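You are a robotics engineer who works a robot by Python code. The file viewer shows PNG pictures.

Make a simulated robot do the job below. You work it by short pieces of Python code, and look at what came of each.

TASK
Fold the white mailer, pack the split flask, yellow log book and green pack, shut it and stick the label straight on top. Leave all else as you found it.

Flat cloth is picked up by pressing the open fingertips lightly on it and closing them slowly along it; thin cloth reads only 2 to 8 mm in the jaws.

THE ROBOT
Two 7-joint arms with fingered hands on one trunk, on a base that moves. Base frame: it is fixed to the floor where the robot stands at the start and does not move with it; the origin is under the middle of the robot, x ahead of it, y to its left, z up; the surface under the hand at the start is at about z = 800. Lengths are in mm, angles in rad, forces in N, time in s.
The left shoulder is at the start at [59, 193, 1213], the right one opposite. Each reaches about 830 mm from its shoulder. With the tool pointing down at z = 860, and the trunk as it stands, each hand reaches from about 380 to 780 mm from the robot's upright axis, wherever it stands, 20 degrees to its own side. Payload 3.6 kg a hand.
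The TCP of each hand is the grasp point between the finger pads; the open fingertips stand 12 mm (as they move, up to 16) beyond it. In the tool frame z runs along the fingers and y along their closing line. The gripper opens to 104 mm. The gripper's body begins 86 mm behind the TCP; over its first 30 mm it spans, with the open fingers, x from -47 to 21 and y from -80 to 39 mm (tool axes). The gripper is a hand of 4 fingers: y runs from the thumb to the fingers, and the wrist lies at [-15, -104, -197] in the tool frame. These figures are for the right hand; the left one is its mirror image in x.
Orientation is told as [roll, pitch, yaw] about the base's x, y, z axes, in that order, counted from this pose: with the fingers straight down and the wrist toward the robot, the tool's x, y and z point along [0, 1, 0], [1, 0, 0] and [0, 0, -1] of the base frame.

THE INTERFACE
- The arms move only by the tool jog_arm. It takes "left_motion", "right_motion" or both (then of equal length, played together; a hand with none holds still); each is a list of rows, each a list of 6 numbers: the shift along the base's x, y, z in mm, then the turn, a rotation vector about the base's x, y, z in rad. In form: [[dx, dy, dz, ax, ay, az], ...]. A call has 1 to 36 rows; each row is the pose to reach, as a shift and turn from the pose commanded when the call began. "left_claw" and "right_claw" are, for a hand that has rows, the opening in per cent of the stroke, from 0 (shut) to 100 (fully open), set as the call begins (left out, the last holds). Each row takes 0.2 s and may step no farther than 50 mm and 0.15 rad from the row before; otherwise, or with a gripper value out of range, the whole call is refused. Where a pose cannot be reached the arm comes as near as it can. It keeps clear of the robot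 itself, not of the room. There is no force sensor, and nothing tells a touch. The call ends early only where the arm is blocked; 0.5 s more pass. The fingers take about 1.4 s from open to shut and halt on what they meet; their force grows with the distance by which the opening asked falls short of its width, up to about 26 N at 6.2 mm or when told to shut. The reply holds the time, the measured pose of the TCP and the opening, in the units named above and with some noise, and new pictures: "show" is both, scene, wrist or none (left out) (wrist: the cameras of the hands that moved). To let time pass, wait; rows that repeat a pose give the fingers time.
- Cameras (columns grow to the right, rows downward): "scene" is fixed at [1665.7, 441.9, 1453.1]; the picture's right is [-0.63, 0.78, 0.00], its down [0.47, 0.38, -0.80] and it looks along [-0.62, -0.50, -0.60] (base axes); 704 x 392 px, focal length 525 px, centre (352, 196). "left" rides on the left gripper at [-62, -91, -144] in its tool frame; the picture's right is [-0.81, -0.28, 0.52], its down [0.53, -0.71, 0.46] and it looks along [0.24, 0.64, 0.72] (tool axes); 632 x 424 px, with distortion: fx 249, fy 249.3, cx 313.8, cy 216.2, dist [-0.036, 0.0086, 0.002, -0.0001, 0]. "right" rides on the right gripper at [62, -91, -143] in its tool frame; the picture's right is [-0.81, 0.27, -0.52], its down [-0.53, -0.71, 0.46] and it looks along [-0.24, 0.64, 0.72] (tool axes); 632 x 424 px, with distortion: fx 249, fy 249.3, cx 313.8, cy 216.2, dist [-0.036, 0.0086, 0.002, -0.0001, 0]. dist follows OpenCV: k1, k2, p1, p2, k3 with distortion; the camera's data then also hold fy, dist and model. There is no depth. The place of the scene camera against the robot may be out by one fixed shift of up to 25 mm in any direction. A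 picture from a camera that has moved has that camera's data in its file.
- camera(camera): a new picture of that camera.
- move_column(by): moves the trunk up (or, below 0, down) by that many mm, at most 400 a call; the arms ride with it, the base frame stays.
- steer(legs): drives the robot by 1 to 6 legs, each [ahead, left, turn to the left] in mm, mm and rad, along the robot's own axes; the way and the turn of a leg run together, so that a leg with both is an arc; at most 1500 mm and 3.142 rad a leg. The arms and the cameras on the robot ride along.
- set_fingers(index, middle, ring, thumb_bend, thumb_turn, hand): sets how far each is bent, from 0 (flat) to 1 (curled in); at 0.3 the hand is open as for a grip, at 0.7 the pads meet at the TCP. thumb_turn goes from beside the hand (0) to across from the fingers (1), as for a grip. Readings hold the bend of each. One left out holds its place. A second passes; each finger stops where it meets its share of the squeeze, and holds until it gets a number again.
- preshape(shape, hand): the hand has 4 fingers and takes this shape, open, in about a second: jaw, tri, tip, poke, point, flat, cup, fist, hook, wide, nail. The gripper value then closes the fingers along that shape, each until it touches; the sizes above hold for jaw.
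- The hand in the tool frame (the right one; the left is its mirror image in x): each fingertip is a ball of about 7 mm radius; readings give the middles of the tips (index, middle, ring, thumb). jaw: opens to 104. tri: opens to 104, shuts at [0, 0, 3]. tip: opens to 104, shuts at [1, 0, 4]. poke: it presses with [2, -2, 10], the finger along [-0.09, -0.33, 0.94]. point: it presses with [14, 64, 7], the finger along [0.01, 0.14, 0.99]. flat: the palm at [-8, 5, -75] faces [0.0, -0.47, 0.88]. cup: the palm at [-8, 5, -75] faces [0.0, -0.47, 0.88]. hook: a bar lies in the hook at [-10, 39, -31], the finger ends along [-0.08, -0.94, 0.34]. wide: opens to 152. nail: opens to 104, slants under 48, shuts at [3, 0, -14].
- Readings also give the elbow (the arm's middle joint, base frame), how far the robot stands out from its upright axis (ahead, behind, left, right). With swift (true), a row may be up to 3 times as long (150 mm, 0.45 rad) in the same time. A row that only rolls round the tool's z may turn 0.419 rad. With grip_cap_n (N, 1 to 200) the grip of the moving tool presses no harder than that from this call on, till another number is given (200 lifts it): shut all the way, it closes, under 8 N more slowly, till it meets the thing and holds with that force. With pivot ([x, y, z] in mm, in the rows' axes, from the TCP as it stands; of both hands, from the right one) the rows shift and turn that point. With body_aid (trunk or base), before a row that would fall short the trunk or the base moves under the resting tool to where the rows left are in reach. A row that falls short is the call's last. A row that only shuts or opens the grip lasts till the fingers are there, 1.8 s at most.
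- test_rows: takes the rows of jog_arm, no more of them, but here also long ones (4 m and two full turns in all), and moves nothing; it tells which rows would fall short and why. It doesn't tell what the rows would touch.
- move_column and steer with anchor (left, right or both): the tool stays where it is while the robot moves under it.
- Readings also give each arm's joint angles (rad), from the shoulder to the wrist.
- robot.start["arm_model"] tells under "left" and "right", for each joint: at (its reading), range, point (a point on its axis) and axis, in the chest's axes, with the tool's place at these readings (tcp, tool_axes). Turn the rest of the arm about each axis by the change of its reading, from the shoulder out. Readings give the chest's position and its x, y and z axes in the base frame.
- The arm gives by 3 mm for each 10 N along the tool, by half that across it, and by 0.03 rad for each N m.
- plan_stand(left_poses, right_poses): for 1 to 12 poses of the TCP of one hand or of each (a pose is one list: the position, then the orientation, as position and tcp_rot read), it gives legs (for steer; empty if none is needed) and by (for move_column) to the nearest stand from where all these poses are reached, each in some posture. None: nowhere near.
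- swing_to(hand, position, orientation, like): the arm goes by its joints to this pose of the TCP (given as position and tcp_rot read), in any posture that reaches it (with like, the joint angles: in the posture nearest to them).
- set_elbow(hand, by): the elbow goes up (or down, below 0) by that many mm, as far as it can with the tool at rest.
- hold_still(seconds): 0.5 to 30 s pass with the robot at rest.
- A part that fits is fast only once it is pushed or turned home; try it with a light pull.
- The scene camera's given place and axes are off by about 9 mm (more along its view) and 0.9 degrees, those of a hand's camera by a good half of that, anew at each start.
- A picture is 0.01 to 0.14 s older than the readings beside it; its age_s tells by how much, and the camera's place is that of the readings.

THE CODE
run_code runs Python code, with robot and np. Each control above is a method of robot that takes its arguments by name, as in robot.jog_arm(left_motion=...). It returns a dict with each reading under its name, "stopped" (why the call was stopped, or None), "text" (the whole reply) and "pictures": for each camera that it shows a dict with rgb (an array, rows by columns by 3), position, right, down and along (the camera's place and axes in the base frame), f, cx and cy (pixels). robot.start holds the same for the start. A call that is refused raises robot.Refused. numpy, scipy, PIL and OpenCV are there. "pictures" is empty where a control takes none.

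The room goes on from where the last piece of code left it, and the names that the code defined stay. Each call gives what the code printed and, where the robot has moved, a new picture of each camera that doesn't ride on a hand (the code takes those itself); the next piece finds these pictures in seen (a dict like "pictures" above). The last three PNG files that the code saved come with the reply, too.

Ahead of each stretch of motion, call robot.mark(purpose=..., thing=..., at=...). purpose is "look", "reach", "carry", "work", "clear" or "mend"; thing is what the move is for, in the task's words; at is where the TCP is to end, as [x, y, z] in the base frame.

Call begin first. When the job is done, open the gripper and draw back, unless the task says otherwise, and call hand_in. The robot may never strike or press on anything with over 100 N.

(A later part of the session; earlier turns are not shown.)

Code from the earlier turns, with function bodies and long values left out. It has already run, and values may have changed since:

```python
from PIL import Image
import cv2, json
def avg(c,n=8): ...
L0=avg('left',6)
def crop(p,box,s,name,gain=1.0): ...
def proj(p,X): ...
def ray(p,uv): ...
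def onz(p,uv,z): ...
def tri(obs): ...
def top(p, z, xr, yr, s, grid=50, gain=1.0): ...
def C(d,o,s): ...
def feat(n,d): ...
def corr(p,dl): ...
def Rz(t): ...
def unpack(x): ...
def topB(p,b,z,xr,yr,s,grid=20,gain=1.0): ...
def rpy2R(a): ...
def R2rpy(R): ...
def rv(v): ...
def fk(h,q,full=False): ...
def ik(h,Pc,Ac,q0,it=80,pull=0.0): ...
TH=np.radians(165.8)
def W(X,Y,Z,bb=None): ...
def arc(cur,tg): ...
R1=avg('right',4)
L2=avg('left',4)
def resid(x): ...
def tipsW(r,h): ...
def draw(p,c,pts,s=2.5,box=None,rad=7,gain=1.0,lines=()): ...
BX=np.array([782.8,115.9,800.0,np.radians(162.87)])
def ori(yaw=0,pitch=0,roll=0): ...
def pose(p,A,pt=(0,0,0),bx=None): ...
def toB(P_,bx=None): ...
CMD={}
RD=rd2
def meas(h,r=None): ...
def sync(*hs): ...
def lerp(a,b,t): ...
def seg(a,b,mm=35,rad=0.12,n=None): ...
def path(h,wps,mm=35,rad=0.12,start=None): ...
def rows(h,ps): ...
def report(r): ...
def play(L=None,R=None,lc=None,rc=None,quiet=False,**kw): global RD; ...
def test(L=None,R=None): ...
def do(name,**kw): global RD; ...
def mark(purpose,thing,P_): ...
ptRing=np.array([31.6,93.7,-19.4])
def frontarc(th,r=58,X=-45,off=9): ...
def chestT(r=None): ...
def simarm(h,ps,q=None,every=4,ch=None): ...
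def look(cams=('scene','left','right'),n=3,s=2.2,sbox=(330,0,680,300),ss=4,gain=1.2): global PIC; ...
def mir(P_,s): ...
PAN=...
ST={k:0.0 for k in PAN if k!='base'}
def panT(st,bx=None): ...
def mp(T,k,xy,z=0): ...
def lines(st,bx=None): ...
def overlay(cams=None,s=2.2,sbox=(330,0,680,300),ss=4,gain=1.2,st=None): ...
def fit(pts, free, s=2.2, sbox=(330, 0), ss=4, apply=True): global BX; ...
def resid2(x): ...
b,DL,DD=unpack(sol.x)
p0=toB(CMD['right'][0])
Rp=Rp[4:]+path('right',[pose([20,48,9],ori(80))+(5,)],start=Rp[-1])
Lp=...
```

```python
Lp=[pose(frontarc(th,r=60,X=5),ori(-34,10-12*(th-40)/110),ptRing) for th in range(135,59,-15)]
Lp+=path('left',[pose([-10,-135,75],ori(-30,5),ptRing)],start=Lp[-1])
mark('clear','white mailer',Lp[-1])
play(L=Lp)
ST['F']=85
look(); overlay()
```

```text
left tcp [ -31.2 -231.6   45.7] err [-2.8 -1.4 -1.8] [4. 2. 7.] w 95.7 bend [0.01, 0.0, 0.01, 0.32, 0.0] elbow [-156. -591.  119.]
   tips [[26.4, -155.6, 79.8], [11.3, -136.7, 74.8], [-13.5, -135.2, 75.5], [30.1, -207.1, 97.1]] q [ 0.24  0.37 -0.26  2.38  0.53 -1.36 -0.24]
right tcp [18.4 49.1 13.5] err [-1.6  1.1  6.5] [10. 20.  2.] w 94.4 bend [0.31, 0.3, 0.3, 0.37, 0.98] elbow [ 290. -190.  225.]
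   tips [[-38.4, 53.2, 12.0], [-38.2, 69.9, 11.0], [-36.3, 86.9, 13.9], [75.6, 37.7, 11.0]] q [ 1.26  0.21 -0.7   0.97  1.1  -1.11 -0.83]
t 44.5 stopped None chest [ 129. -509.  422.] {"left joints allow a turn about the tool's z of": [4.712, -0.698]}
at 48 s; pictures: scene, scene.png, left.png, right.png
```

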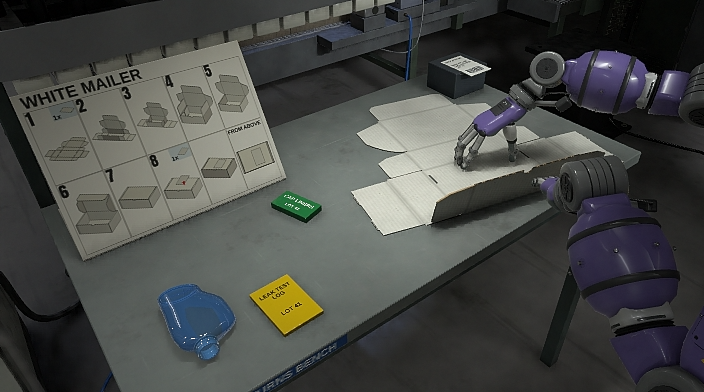

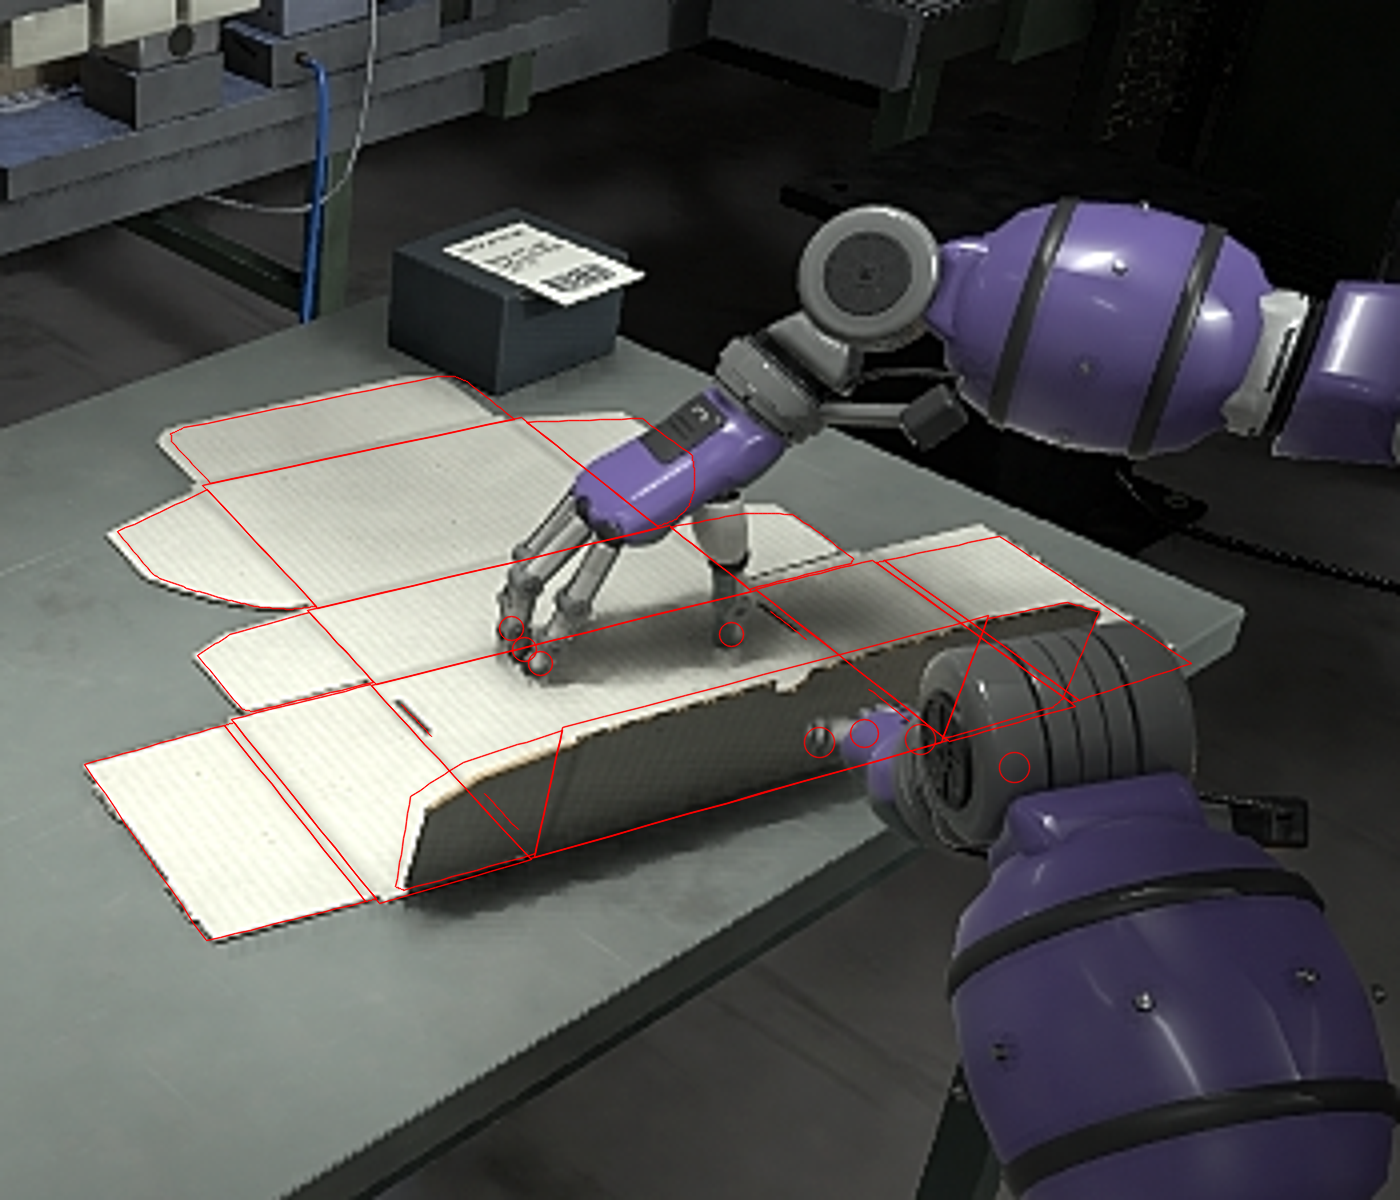

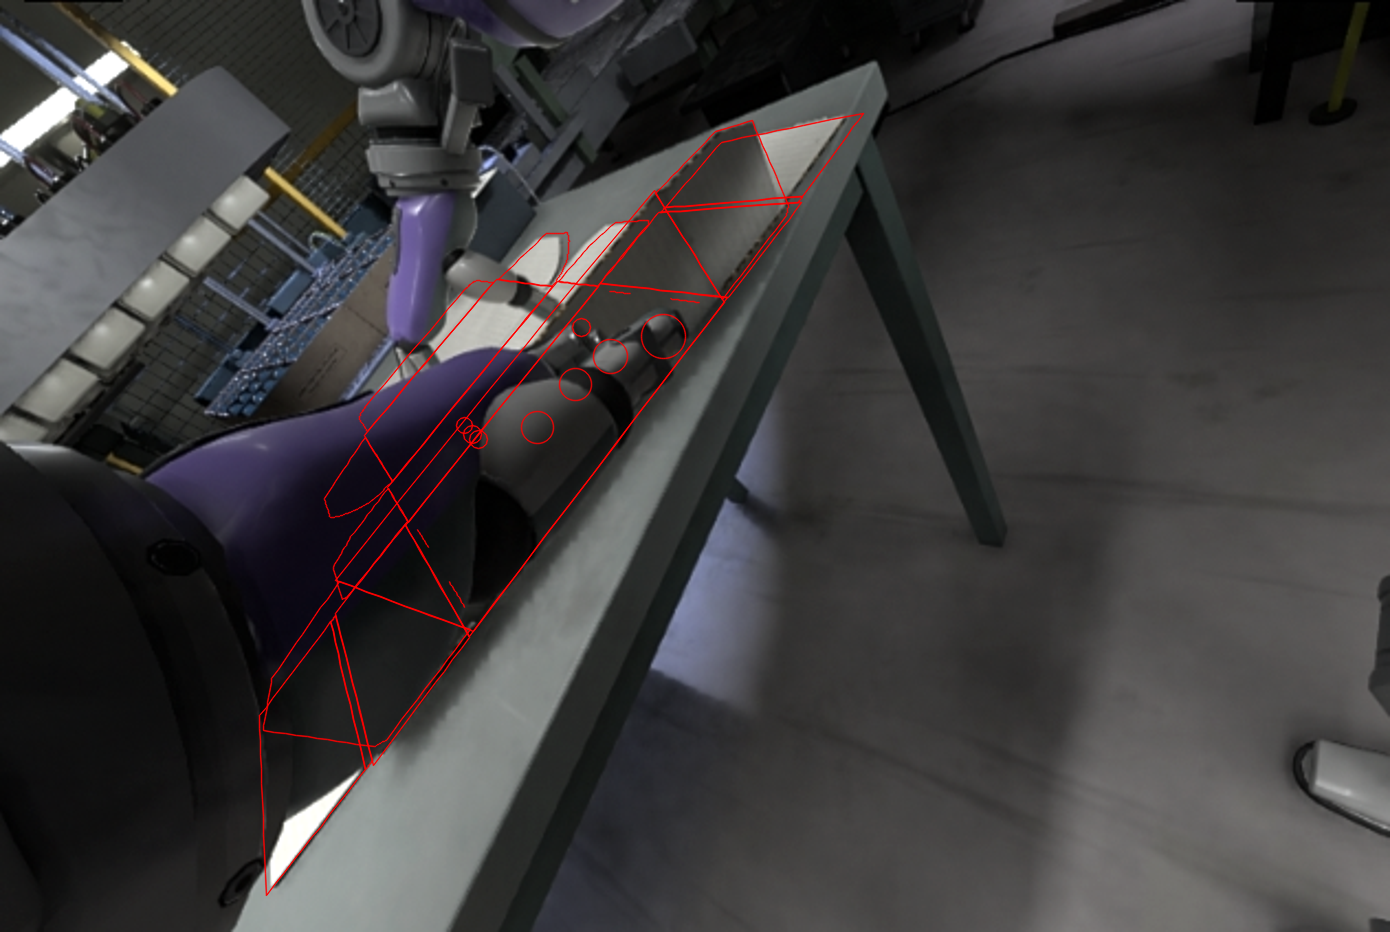

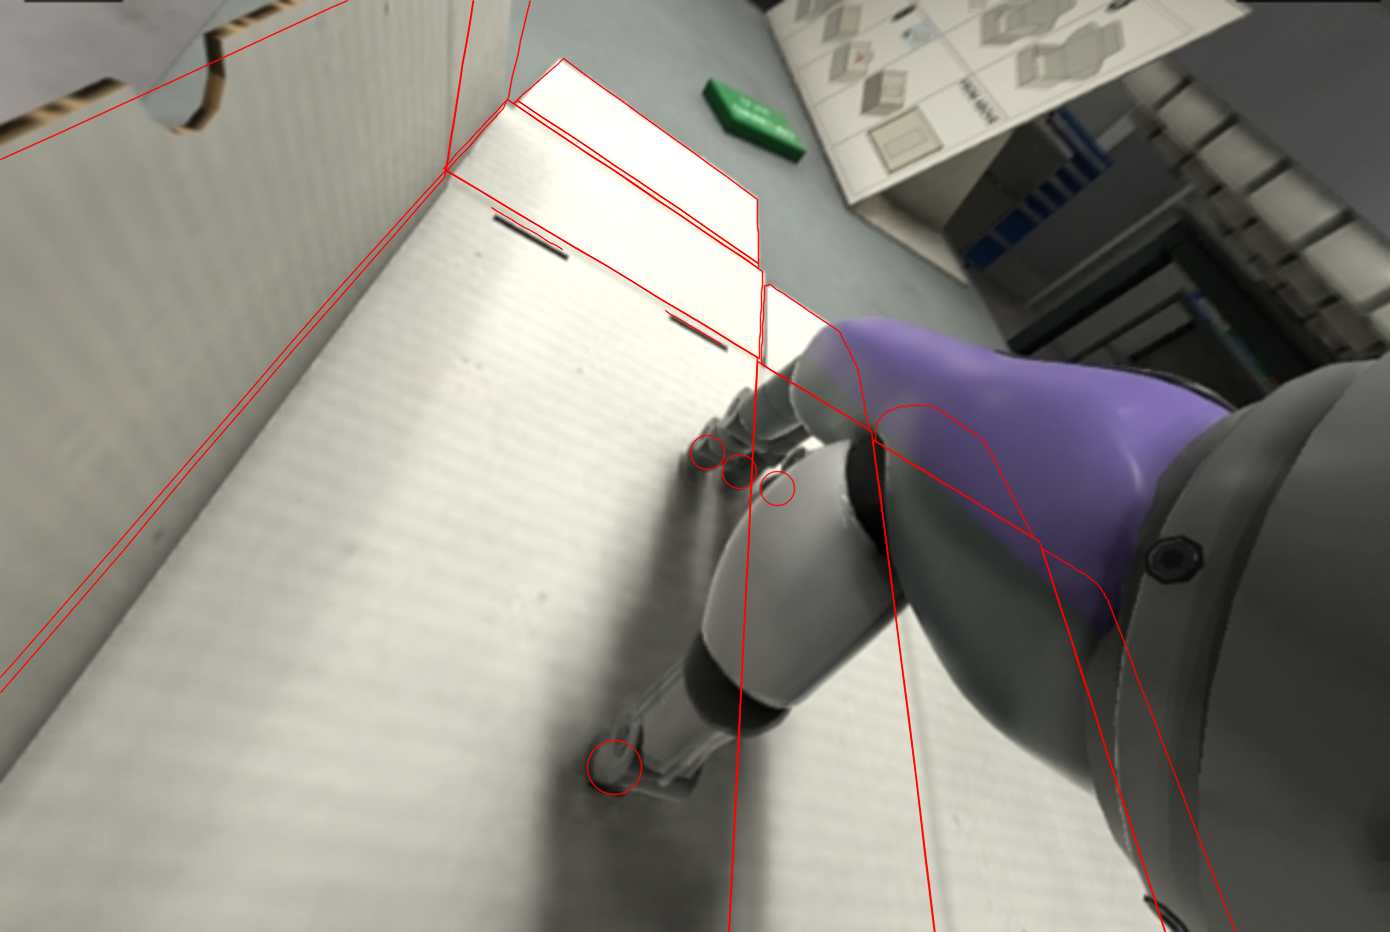

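```python
pts=[('scene','Il',(-297.5,-75.8),(212,940)),('scene','Il',(-297.5,75.8),(85,766)),('scene','Ir',(297.5,75.8),(981,525)),
('scene','Wl',(-189.1,291.9),(106,535)),('scene','Wr',(189.1,291.9),(627,413)),('scene','base',(-119.7,59.8),(396,701)),('scene','base',(-119.7,26.8),(428,733)),
('scene','EFl',(-200.8,-146.8),(426,808)),('scene','EFl',(-175.1,-159.5),(476,776)),('scene','F',(-10,-164.8),(771,682)),('scene','F',(10,-164.8),(806,671)),('scene','EFr',(200.8,-146.8),(1099,612)),
('left','EFr',(200.8,-146.8),(750,121)),('left','Ir',(297.5,-75.8),(840,116)),
('right','base',(-119.7,-59.8),(494,216)),('right','base',(-119.7,-26.8),(568,258)),('right','base',(-119.7,26.8),(670,317)),('right','base',(-119.7,59.8),(727,349)),('right','F',(10,-164.8),(118,86)),('right','F',(-10,-164.8),(214,38))]
fit(pts,['x','y','yaw','F','EFl','EFr'])
print(RD['right_fingertips'],RD['left_fingertips'])
```

```text
{'x': 1.7, 'y': 7.5, 'yaw': 1.8, 'F': 76.3, 'EFl': 0.2, 'EFr': 0.8} res [1.  0.2 0.6 0.5 1.5 0.5 0.5 0.8 1.8 2.4 2.  1.2 1.2 3.3 1.2 0.4 0.9 0.5 6.3 0.7]
[[5.7, 56.6, 2.7], [-10.7, 59.3, 3.8], [-27.8, 60.4, 1.0], [1.4, -58.4, 1.3]] [[-12.4, 97.2, -25.5], [10.0, 105.7, -19.6], [32.3, 94.8, -21.2], [-41.0, 56.0, -46.7]]
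at 48 s; pictures: none, as the robot has not moved
```

```python
def fa(th): return pose(frontarc(th,r=58,X=-8),ori(-30,6-14*(th-70)/100),ptRing)
Lp=path('left',[fa(72)],mm=20)+[fa(th) for th in list(range(85,161,15))+[168,172,172,172,172]]
mark('work','white mailer',Lp[-1])
play(L=Lp,R=[(CMD['right'][0]+[0,0,2],CMD['right'][1])])
ST['F']=167
look(('scene','right'),n=1); overlay()
Lp=[fa(th) for th in range(155,74,-16)]
Lp+=path('left',[pose([-40,-135,85],ori(-25,5),ptRing)],start=Lp[-1])
mark('clear','white mailer',Lp[-1])
import shutil; shutil.copy('right.png','a.png')
play(L=Lp)
ST['F']=87
look(('scene','right')); overlay()
```

```text
left tcp [ -27.1 -121.4   22.5] err [1.3 3.  9.2] [ 65. -21.  -9.] w 95.7 bend [0.01, 0.0, 0.0, 0.32, 0.0] elbow [-160. -449.  125.]
   tips [[33.9, -42.5, 40.2], [20.8, -21.5, 38.5], [-4.4, -18.8, 40.5], [38.9, -91.2, 64.1]] q [ 0.7   0.23 -0.46  1.88  0.46 -1.46 -0.18]
right tcp [18.8 41.  14.1] err [-0.8  1.1  5.1] [10. 14. -2.] w 97.2 bend [0.31, 0.3, 0.3, 0.34, 0.97] elbow [ 282. -207.  225.]
   tips [[-37.8, 47.2, 12.3], [-37.1, 63.8, 11.3], [-34.6, 80.7, 14.3], [77.6, 28.6, 12.3]] q [ 1.26  0.21 -0.7   0.97  1.09 -1.11 -0.83]
t 51.6 stopped None chest [ 112. -521.  420.] {"left joints allow a turn about the tool's z of": [2.967, -1.92], "right joints allow a turn about the tool's z of": [2.443, -0.349]}
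left tcp [ -50.6 -232.9   56.4] err [-0.5 -1.5 -1.1] [ 2.  1. -0.] w 95.7 bend [0.01, 0.0, 0.01, 0.32, 0.0] elbow [-196. -589.  126.]
   tips [[0.7, -152.4, 90.3], [-17.1, -134.5, 86.6], [-40.8, -135.3, 85.0], [9.0, -202.7, 108.0]] q [ 0.26  0.42 -0.27  2.4   0.48 -1.36 -0.09]
right tcp [18.6 40.8 13.2] err [-0.9  0.9  4.2] [ 9. 17. -0.] w 97.2 bend [0.31, 0.3, 0.3, 0.34, 0.97] elbow [ 285. -211.  226.]
   tips [[-38.0, 46.9, 11.5], [-37.3, 63.5, 10.5], [-34.8, 80.4, 13.4], [77.5, 28.5, 11.3]] q [ 1.26  0.21 -0.7   0.97  1.1  -1.11 -0.83]
t 55.0 stopped None chest [ 112. -520.  421.] {"left joints allow a turn about the tool's z of": [4.712, -0.698]}
at 57 s; pictures: scene, a.png, scene.png, right.png
```

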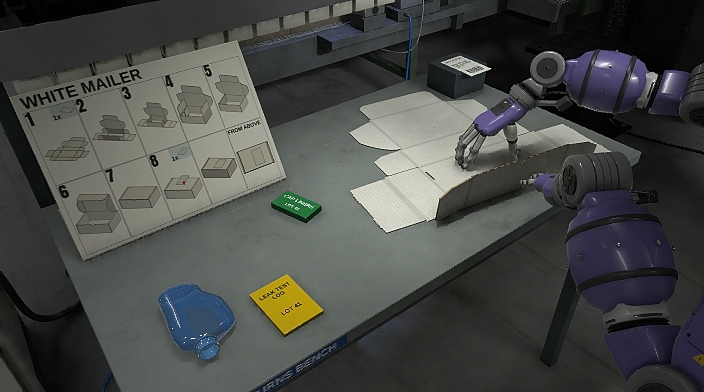

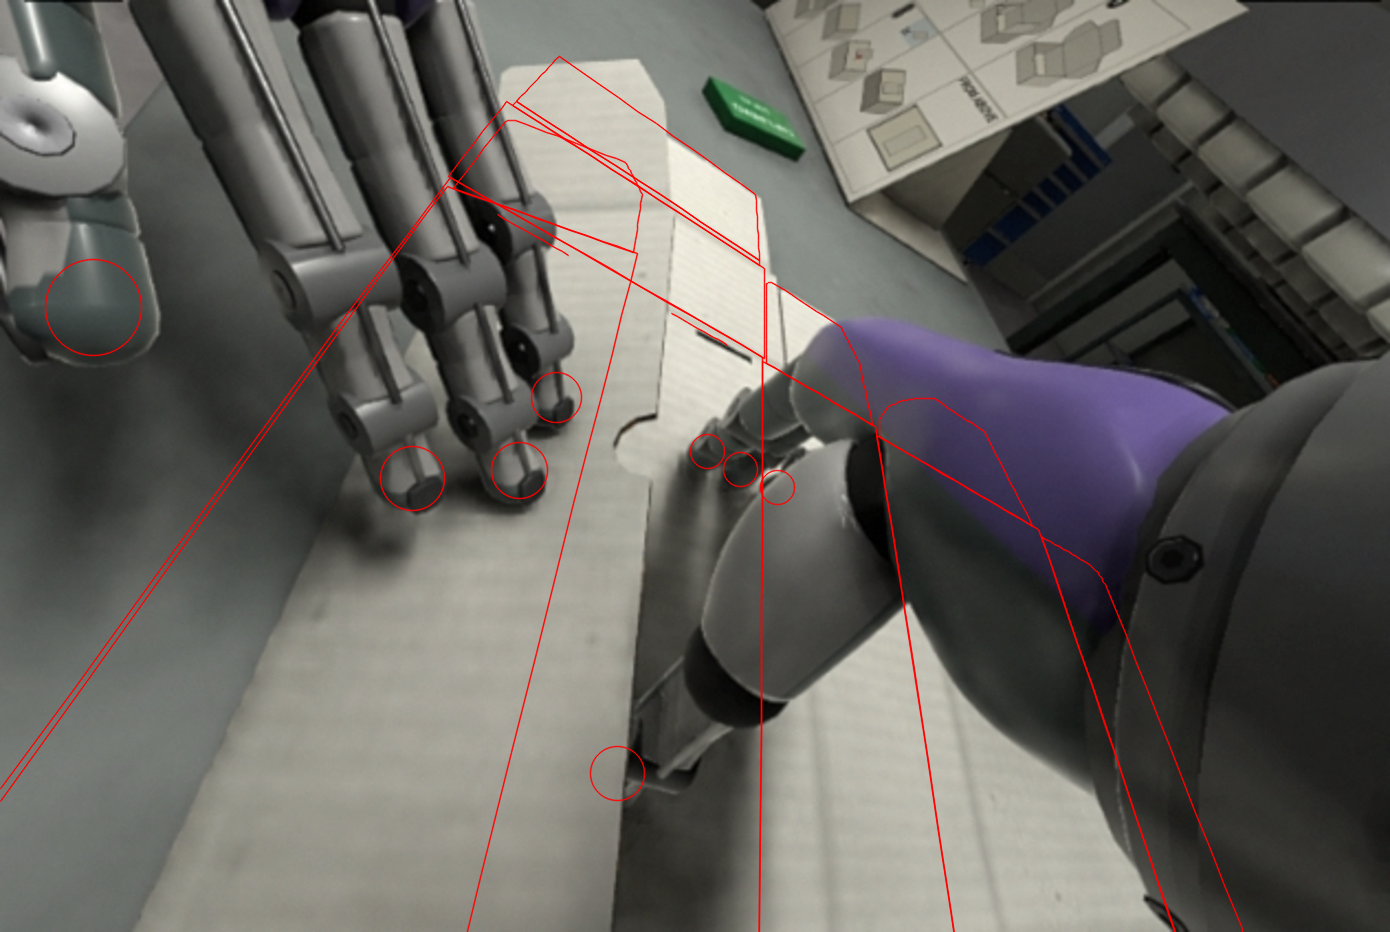

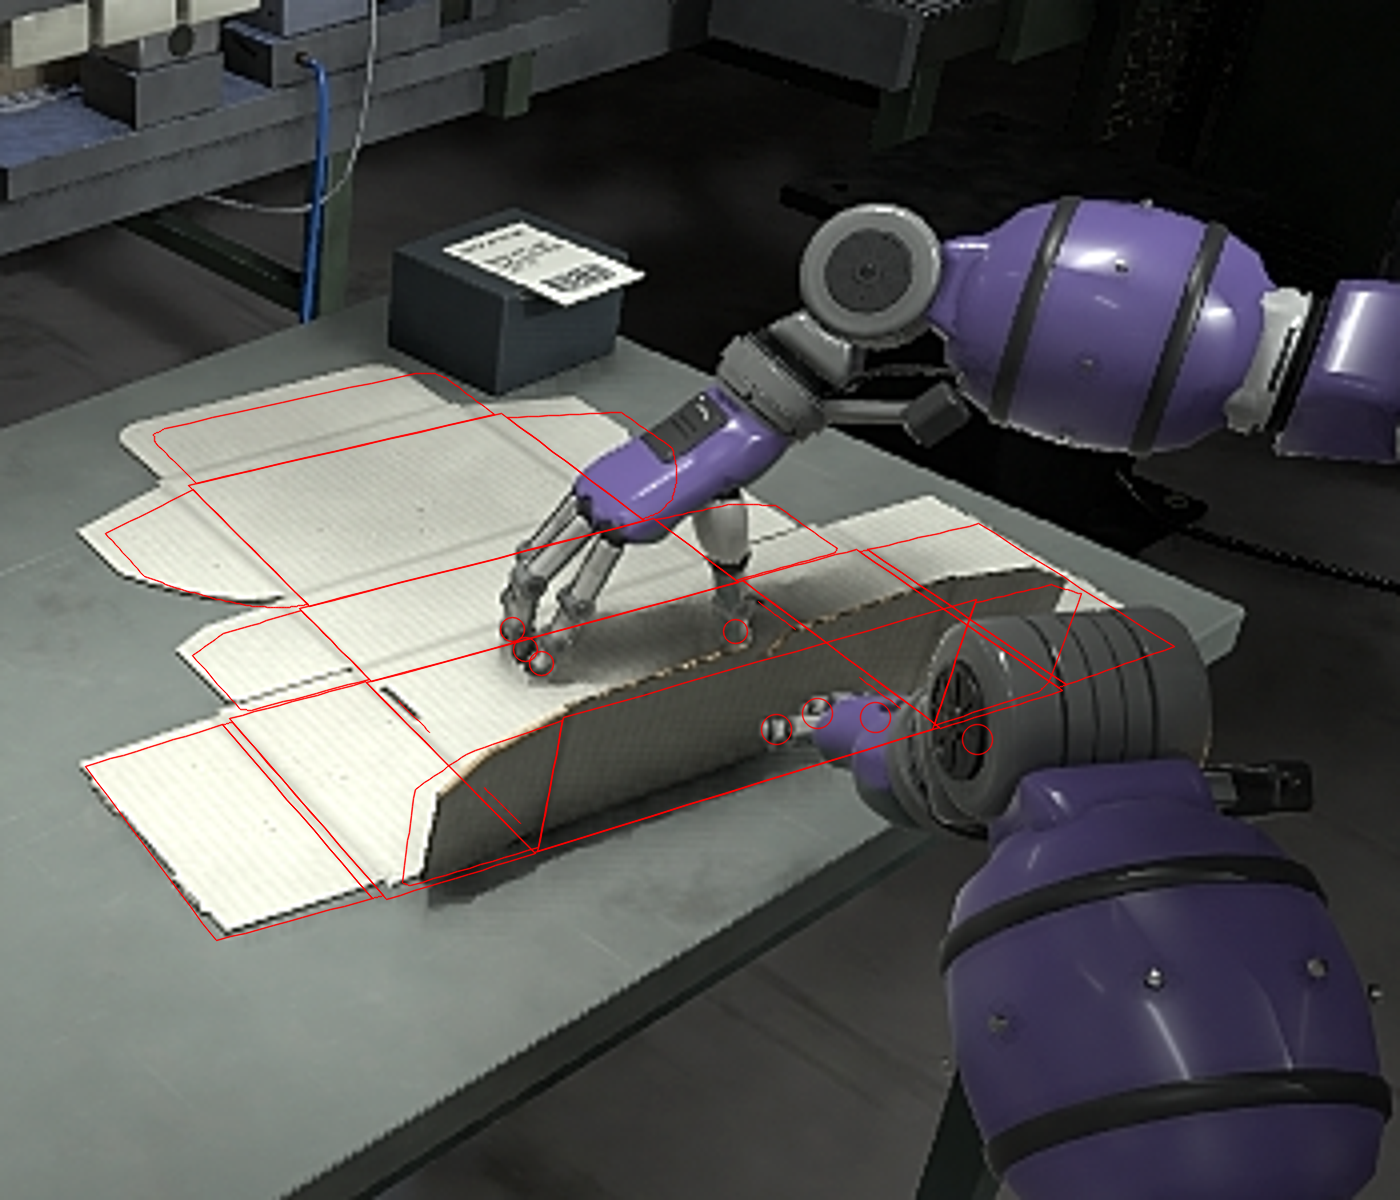

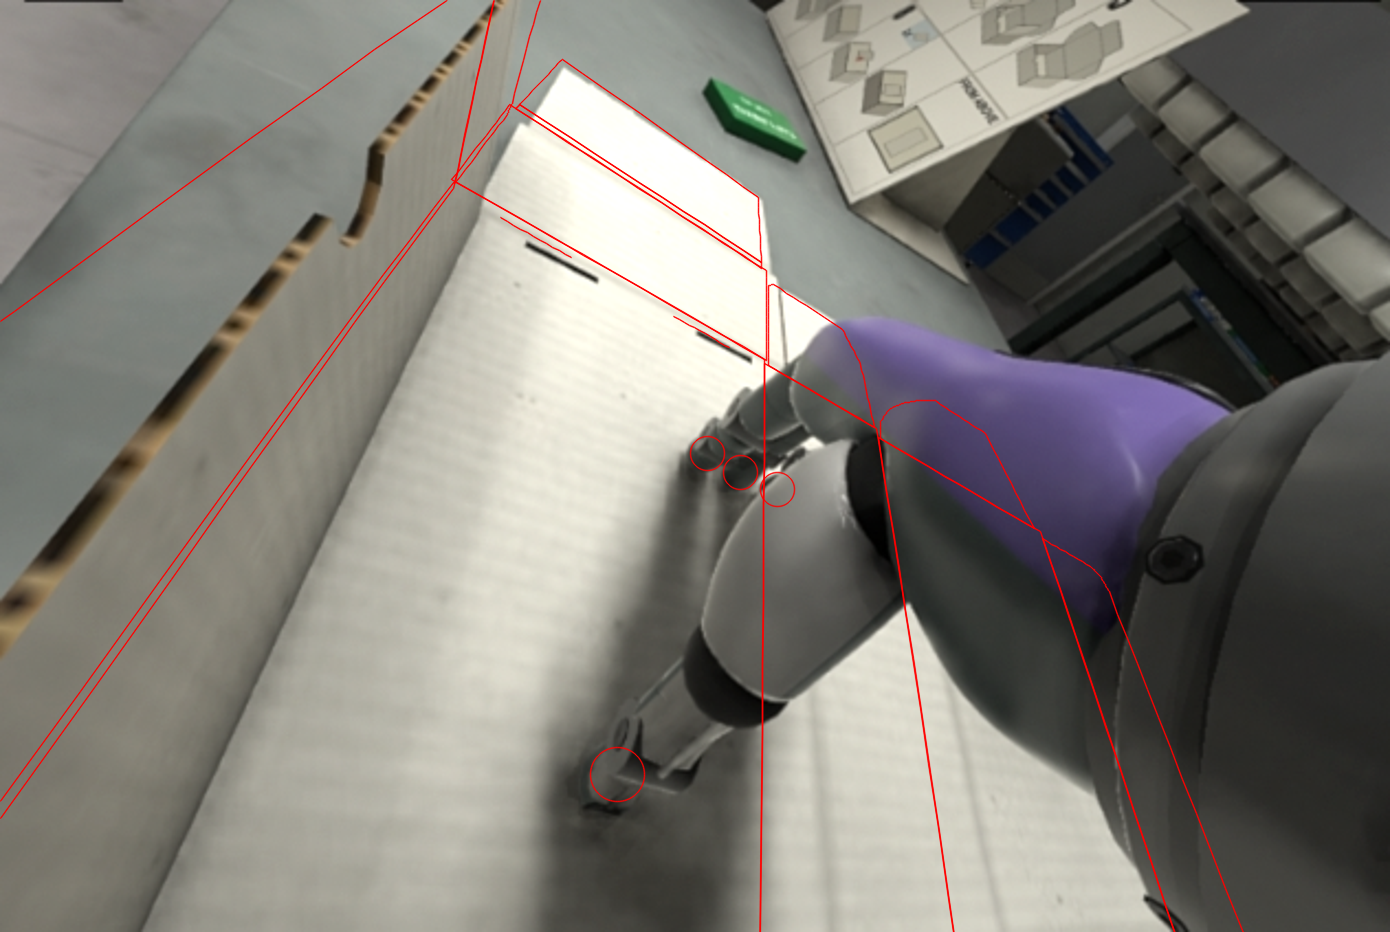

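```python
pts=[('scene','Il',(-297.5,-75.8),(227,933)),('scene','Il',(-297.5,75.8),(79,765)),('scene','Ir',(297.5,75.8),(931,496)),
('scene','Wl',(-189.1,291.9),(77,532)),('scene','Wr',(189.1,291.9),(574,397)),('scene','base',(-119.7,59.8),(383,687)),('scene','base',(-119.7,26.8),(417,718)),
('scene','EFl',(-200.8,-146.8),(438,796)),('scene','EFl',(-175.1,-159.5),(483,757)),('scene','EFr',(200.8,-146.8),(1065,578)),('scene','EBl',(-200.8,146.8),(176,651)),
('right','base',(-119.7,-59.8),(526,243)),('right','base',(-119.7,-26.8),(598,281)),('right','base',(-119.7,26.8),(697,332)),('right','base',(-119.7,59.8),(752,360)),('right','F',(10,-164.8),(333,220)),('right','F',(-10,-164.8),(387,147))]
fit(pts,['x','y','yaw','F','EFl','EFr']); overlay(['scene'])
TF=np.array([782.6,115.7,800,TH])  # table frame
def inT(): 
    p=toB(BX[:3],TF); print('box in table frame',p.round(1),round(np.degrees(BX[3]-TF[3]),1))
inT()
# table edge from the start pictures
for c,p,uvs in (('left',L0,[(260+237/4.5,1130/4.5),(260+216/4.5,830/4.5),(260+167/4.5,250/4.5)]),('left',L2,[(790/2.5,760/2.5),(1005/2.5,640/2.5),(330/2.5,1010/2.5)]),('right',R1,[(444/2.5,800/2.5),(436/2.5,520/2.5),(432/2.5,30/2.5),(760/2.5,750/2.5)])):
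    print([toB(onz(corr(p,DL[c]),uv,800),TF).round(1) for uv in uvs])
print(toB([923,638,0],TF))
```

```text
{'x': 2.5, 'y': 21.2, 'yaw': 3.5, 'F': 82.8, 'EFl': -7.8, 'EFr': -7.0} res [0.2 0.4 0.1 0.1 0.1 0.3 0.3 0.6 1.  0.4 0.2 0.7 0.8 0.5 0.3 2.2 5.5]
box in table frame [ 9.  54.1  0. ] -9.8
[array([ 323. , -108.7,    0. ]), array([ 204.2, -107.4,    0. ]), array([-269.4, -108.5,    0. ])]
[array([-325.3, -109.3,    0. ]), array([-211.3, -109.9,    0. ]), array([-680.4, -106.2,    0. ])]
[array([ 346.5, -109.7,    0. ]), array([ 205.1, -109.5,    0. ]), array([-281.3, -108.3,    0. ]), array([350.7,  55.4,   0. ])]
[  -7.99 -540.78 -800.  ]
at 57 s; pictures: scene.png
```

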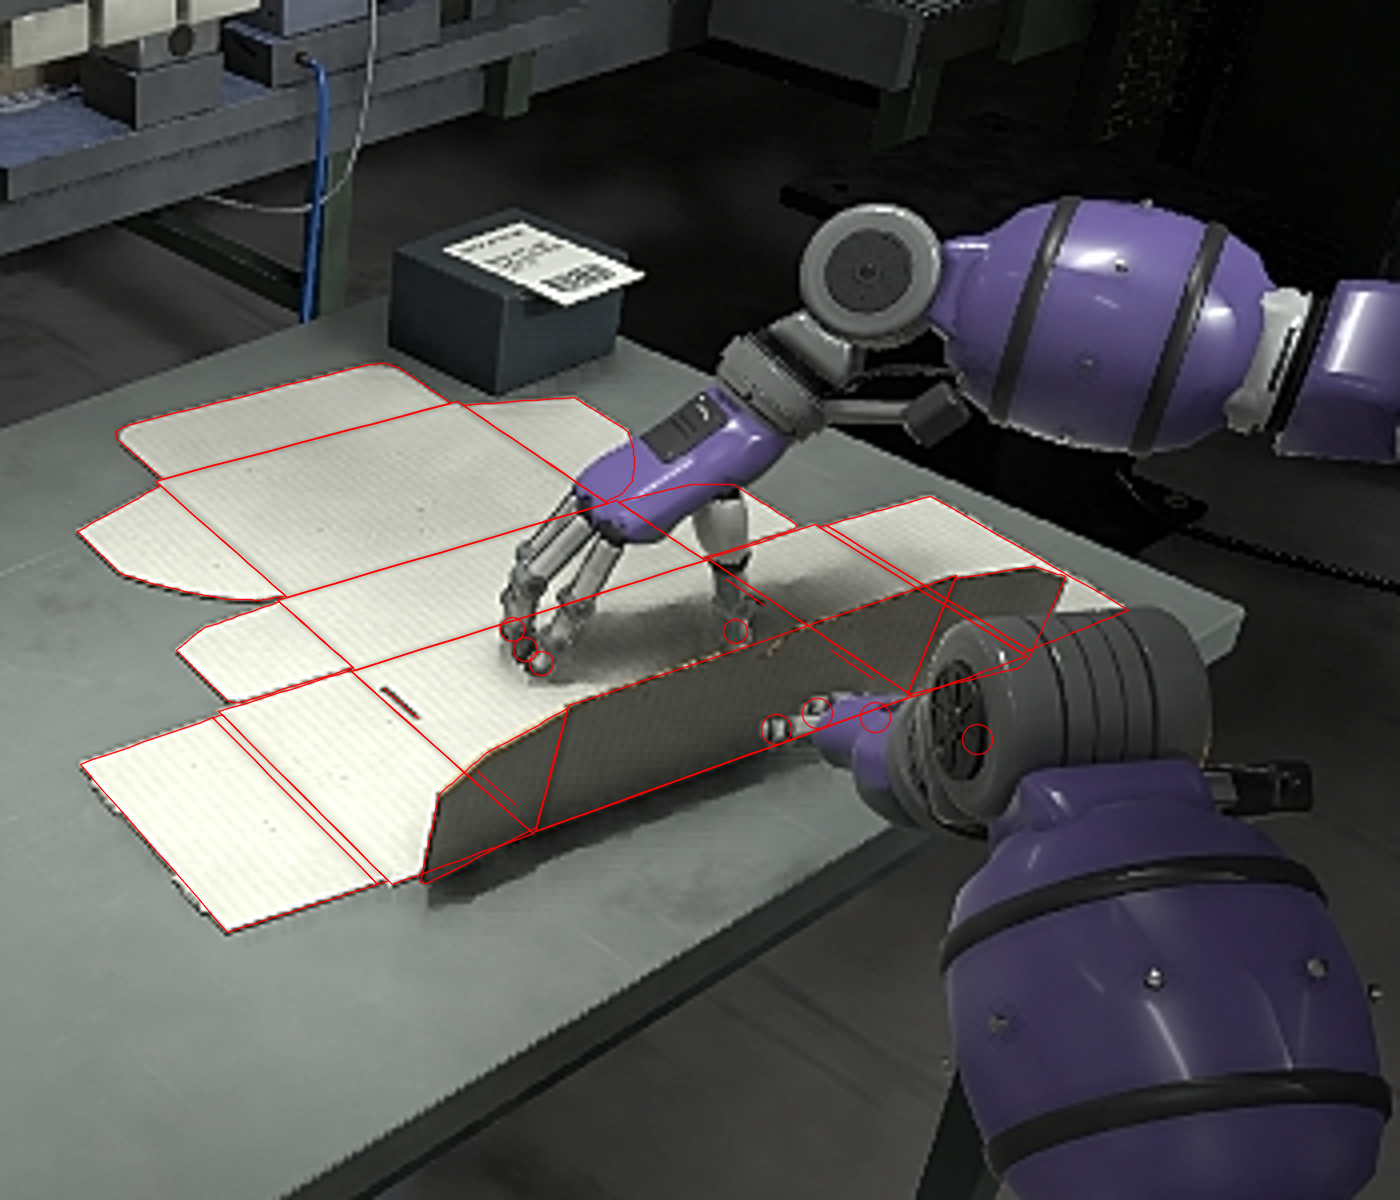

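```python
# sphere model in the RIGHT tool frame; left is mirrored in x
MCP=np.array([[11,30,-66],[-10,33,-68],[-30,28,-68.]])
LEN=np.array([[38,22,17],[42,25,18],[40,23,17.]])
def finger(i,tip):
    m=MCP[i]; v=tip-m; d=np.linalg.norm(v); L=LEN[i]
    u=v/d; nrm=np.array([0,u[2],-u[1]]); nrm/=np.linalg.norm(nrm)   # dorsal side
    best=None
    for a in np.linspace(0,1.7,86):
        p=np.cumsum([[L[0],0],[L[1]*np.cos(a),-L[1]*np.sin(a)],[L[2]*np.cos(1.7*a),-L[2]*np.sin(1.7*a)]],0)
        e=abs(np.linalg.norm(p[2])-d)
        if best is None or e<best[0]: best=(e,p)
    p=best[1]; t=-np.arctan2(p[2,1],p[2,0]); p=p@np.array([[np.cos(t),np.sin(t)],[-np.sin(t),np.cos(t)]])*d/np.linalg.norm(p[2])
    J=[m]+[m+u*a+nrm*b_ for a,b_ in p]; out=[]
    for k,(r0,r1) in enumerate(((9,9),(9,8),(8,7.5))):
        for s in (0.0,0.5): out.append((*(J[k]+(J[k+1]-J[k])*s),r0+(r1-r0)*s))
    out.append((*tip,7.5)); return out
def handS(h,tips):
    tips=np.array(tips,float).copy(); 
    if h=='left': tips[:,0]*=-1
    S=[];N=[]
    for i in range(3):
        f=finger(i,tips[i]); S+=f; N+=[['idx','mid','ring'][i]+str(k) for k in range(len(f))]
    tb=np.array([8,-28,-88.]); t=tips[3]; v=t-tb; d=np.linalg.norm(v); u=v/d
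    out=np.array([t[0]/50,-1,0.3]); out-=u*(out@u); out/=np.linalg.norm(out); bow=np.sqrt(max(0,97**2-d*d))*0.45
    for k,(s,r_) in enumerate(((0.1,14),(0.3,15),(0.48,12),(0.64,10),(0.8,10),(1,8),(1.04,7))):
        S.append((*(tb+v*s+out*bow*np.sin(np.pi*min(s,1))),r_)); N.append('th'+str(k))
    for x in (8,-12,-33):
        for y,z,r_ in ((22,-76,13),(2,-89,14),(-18,-100,16),(-36,-112,19)): S.append((x*(1 if y>-30 else .7)-(0 if y>-30 else 4),y,z,r_)); N.append('palm')
    S+=[(-15,-58,-135,36),(-15,-78,-162,34),(-15,-104,-197,45),(62,-91,-143,14),(66,-100,-158,20),(35,-80,-148,12)]; N+=['flange','flange','wrist','cam','cam','cam']
    S=np.array(S,float)
    if h=='left': S[:,0]*=-1
    return S,N
def handW(h,ps,tips,elbow=None):
    S,N=handS(h,tips); Pw=S[:,:3]@ps[1].T+ps[0]; R_=S[:,3]
    if elbow is not None:
        w=ps[0]+ps[1]@np.array([15 if h=='left' else -15,-104,-197.])
        ex=[(w+(elbow-w)*s,r_) for s,r_ in ((0.25,48),(0.42,62),(0.58,60),(0.8,45),(1,58))]
        Pw=np.vstack([Pw,[e[0] for e in ex]]); R_=np.r_[R_,[e[1] for e in ex]]; N=N+['fore']*5
    return Pw,R_,N
def drawS(c,s,box=None,gain=1.3):
    p=PIC[c]; q=corr(p,DL[c]); im=draw(p,c,[],s,box,gain=gain); box=box or (0,0)
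    for h in ('left','right'):
        if h==c: continue
        Pw,R_,N=handW(h,meas(h),RD[h+'_fingertips'],np.array(RD[h+'_elbow']))
        for X,r_ in zip(Pw,R_):
            u=(proj(q,X)-box[:2])*s; z=(X-q['position'])@q['along']
            if z>20 and np.abs(u).max()<5000: cv2.circle(im,(int(u[0]),int(u[1])),int(r_*q['f']/z*s),(0,255,0),1,cv2.LINE_AA)
    return im
PIC['left']=avg('left',2)
Image.fromarray(drawS('scene',5,(430,30,704,290))).save('a.png')
Image.fromarray(drawS('left',4,(60,0,400,260),1.6)).save('b.png')
```

```text
at 59 s; pictures: a.png, b.png
```

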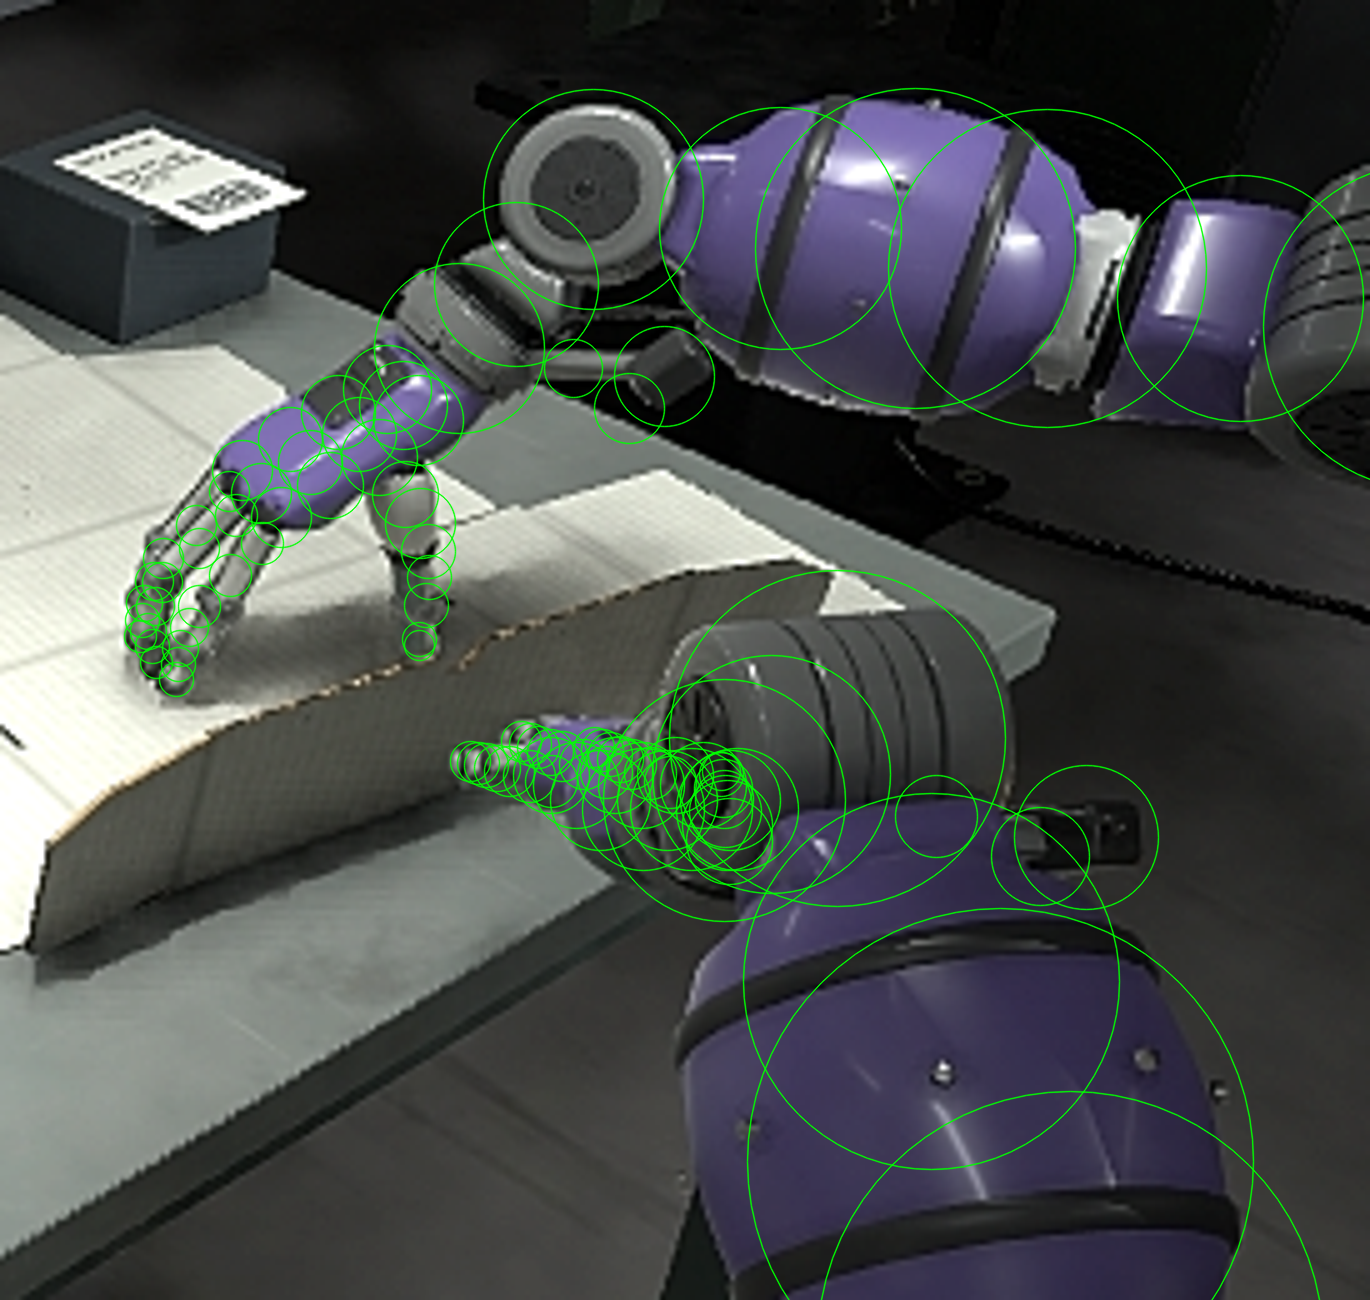

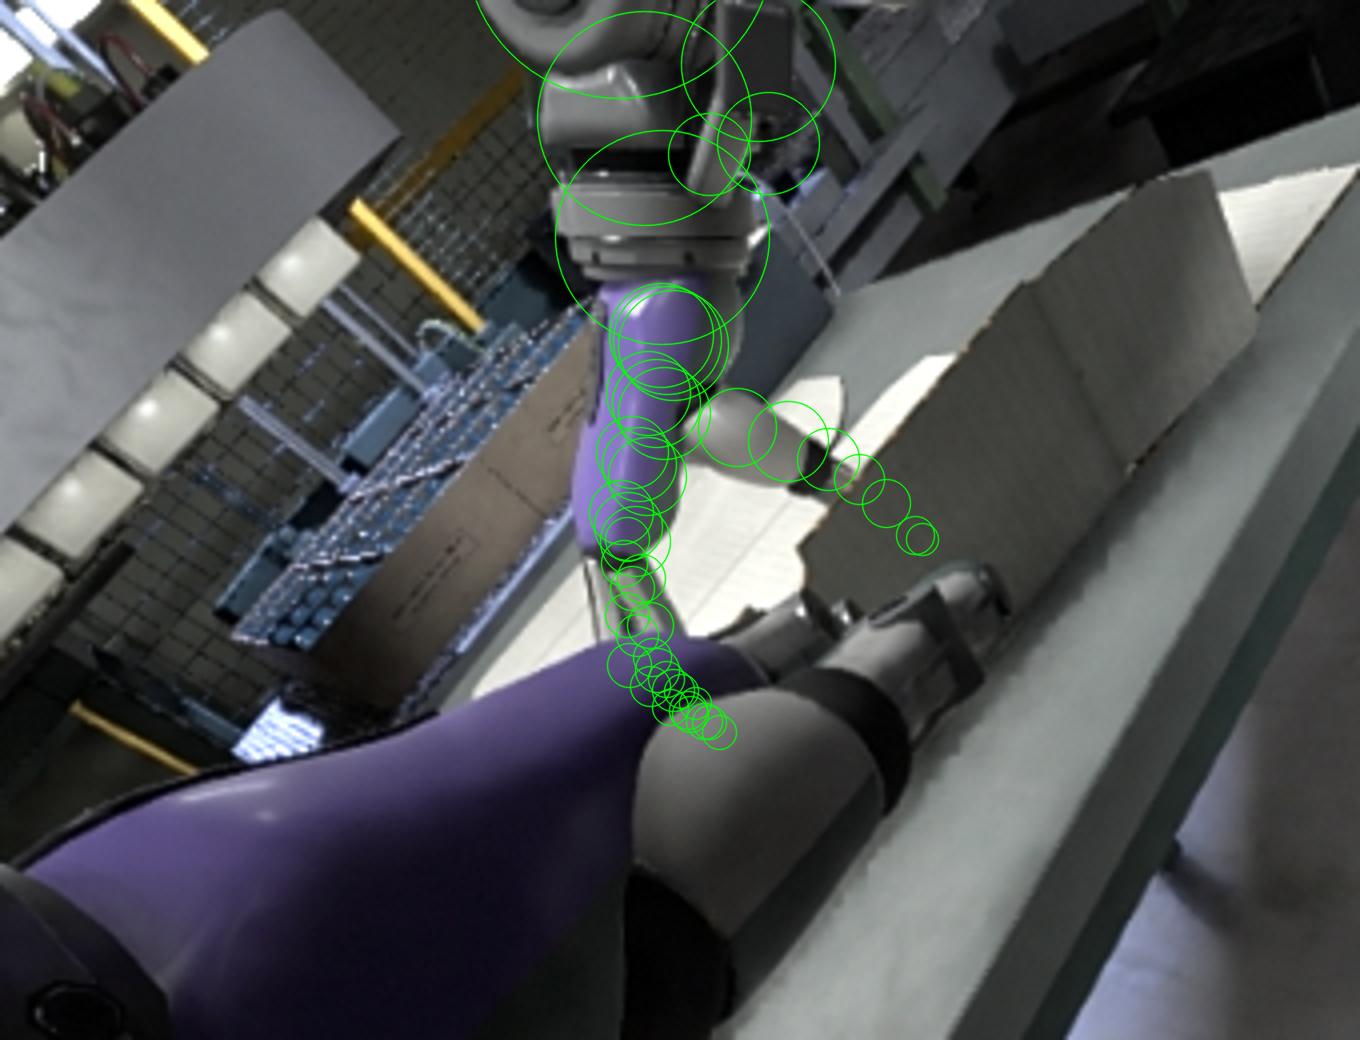

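```python
def polydist(P2,poly):
    poly=np.array(poly,float); A=poly;B=np.roll(poly,-1,0); d=B-A
    t=np.clip(((P2[:,None]-A)*d).sum(-1)/(d*d).sum(-1),0,1); D=np.linalg.norm(P2[:,None]-A-t[...,None]*d,axis=-1).min(1)
    cr=d[:,0]*(P2[:,None,1]-A[:,1])-d[:,1]*(P2[:,None,0]-A[:,0]); ins=(cr>=-1e-6).all(1)|(cr<=1e-6).all(1)
    return np.where(ins,0,D)
OBST={'block':([195,340,0],[322,470,80]),'card':([-800,280,0],[-350,520,330]),'table':([-800,-108.7,-60],[349,520,0])}
def clear(h,ps,tips,st,bx=None,elbow=None,lim=8,other=None):
    Pw,R_,N=handW(h,ps,tips,elbow); T=panT(st,bx); out={}
    for k,v in PAN.items():
        if k[0]=='G': continue
        l=(Pw-T[k][1])@T[k][0]; d=np.hypot(polydist(l[:,:2],v[3]),l[:,2]+1)-R_-1
        i=d.argmin()
        if d[i]<lim: out[k]=f'{N[i]}:{d[i]:.0f}'+('i' if l[i,2]>-1 else 'o')
    l=toB(Pw,TF)
    for k,(lo,hi) in OBST.items():
        d=np.linalg.norm(np.maximum(np.maximum(np.array(lo)-l,l-np.array(hi)),0),axis=1)-R_; i=d.argmin()
        if d[i]<lim: out[k]=f'{N[i]}:{d[i]:.0f}'
    if other is not None:
        D=np.linalg.norm(Pw[:,None]-other[0][None],axis=-1)-R_[:,None]-other[1][None]; i,j=np.unravel_index(D.argmin(),D.shape)
        if D[i,j]<25: out['other']=f'{N[i]}-{other[2][j]}:{D[i,j]:.0f}'
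    return out
def jaw(w,h='right'):
    t=np.array([[6,7,4],[-11,7,4],[-27,8,0],[0,-8,3.]]); t[:3,1]+=w/2; t[3,1]-=w/2
    t[:,2]+=2.5*np.sin(np.pi*min(w,104)/104)
    if h=='left': t[:,0]*=-1
    return t
FLAT={'left':np.array([[-12.4,97.2,-25.5],[10.0,105.7,-19.6],[32.3,95.3,-22.5],[-41.0,56.0,-46.7]])}; FLAT['right']=FLAT['left']*[-1,1,1]
def sim(L=None,R=None,tl=None,tr=None,st=None,bx=None,every=1,lim=8,q0=None,start=None,ch=None):
    c,A=ch or chestT(); n=max(len(L or []),len(R or [])); Ps={'left':L,'right':R}; tp={'left':tl,'right':tr}
    q=dict(q0) if q0 else {h:np.array(RD[h+'_joint angles']) for h in Ps}
    for i in range(n):
        cur={};s=''
        for h in Ps:
            ps=Ps[h][min(i,len(Ps[h])-1)] if Ps[h] else (start or CMD)[h]
            q[h],e=ik(h,A.T@(ps[0]-c),A.T@ps[1],q[h]); el=A@fk(h,q[h],True)[2][3]+c
            t=tp[h](i) if callable(tp[h]) else (tp[h] if tp[h] is not None else RD[h+'_fingertips'])
            cur[h]=(ps,t,el,e)
        if i%every and i!=n-1: continue
        S_=st(i) if callable(st) else (st or ST); b_=bx(i) if callable(bx) else bx
        for h in Ps:
            if not Ps[h]: continue
            o='left' if h=='right' else 'right'
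            ps,t,el,e=cur[h]; s+=f' {h[0].upper()} '+(f'IK{e:.0f} ' if e>2 else '')+f'q4={q[h][3]:.1f} q6={q[h][5]:.1f} '+str(clear(h,ps,t,S_,b_,el,lim,handW(o,*cur[o][:3]))).replace("'","")
        print(i,s)
    return q
def TP(p,A,pt=(0,0,0)): return pose(p,A,pt,TF)
ptMidL=FLAT['left'][1]
p0=toB(CMD['right'][0])
Rp=path('right',[pose(p0+[0,0,30],ori(72))+(15,),pose([18,-10,110],ori(45)),pose([10,-93,120],ori(0,7)),pose([10,-88.7,56],ori(0,7))+(22,)])
Lp=path('left',[TP([-120,-110,125],ori(-38,8),ptMidL),TP([-370,-30,120],ori(-60,15),ptMidL)],mm=40)
sim(Lp,Rp,tr=lambda i:jaw(104 if i<3 else 50))
test(Lp,Rp)
```

```text
0  L q4=2.4 q6=-1.3 {} R q4=1.0 q6=-1.1 {base: th6:8i}
1  L q4=2.5 q6=-1.3 {} R q4=1.1 q6=-1.2 {}
2  L IK4 q4=2.5 q6=-1.3 {} R q4=1.2 q6=-1.2 {}
3  L q4=2.4 q6=-1.2 {} R q4=1.4 q6=-1.2 {}
4  L q4=2.3 q6=-1.1 {} R q4=1.5 q6=-1.3 {}
5  L q4=2.1 q6=-1.1 {} R q4=1.6 q6=-1.3 {}
6  L q4=2.0 q6=-1.1 {} R q4=1.7 q6=-1.4 {}
7  L q4=1.8 q6=-1.2 {} R q4=1.8 q6=-1.4 {}
8  L q4=1.6 q6=-1.3 {} R q4=1.8 q6=-1.5 {}
9  L q4=1.4 q6=-1.4 {} R q4=1.9 q6=-1.6 {}
10  L q4=1.1 q6=-1.5 {} R q4=1.9 q6=-1.6 {}
11  L q4=1.1 q6=-1.5 {} R q4=2.0 q6=-1.7 {}
12  L q4=1.1 q6=-1.5 {} R q4=2.0 q6=-1.8 {}
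13  L q4=1.1 q6=-1.5 {} R q4=1.9 q6=-1.7 {}
14  L q4=1.1 q6=-1.5 {} R q4=1.9 q6=-1.7 {}
15  L q4=1.1 q6=-1.5 {} R q4=1.9 q6=-1.6 {}
test: every row is in reach
left fingertips at the last pose, as now bent (base frame): [[1154.0, 78.0, 922.0], [1150.0, 53.0, 919.0], [1166.0, 36.0, 917.0], [1188.0, 118.0, 933.0]]
right fingertips at the last pose, as now bent (base frame): [[770.0, 96.0, 860.0], [753.0, 101.0, 859.0], [738.0, 107.0, 862.0], [812.0, 205.0, 848.0]]
at 62 s; pictures: scene
```

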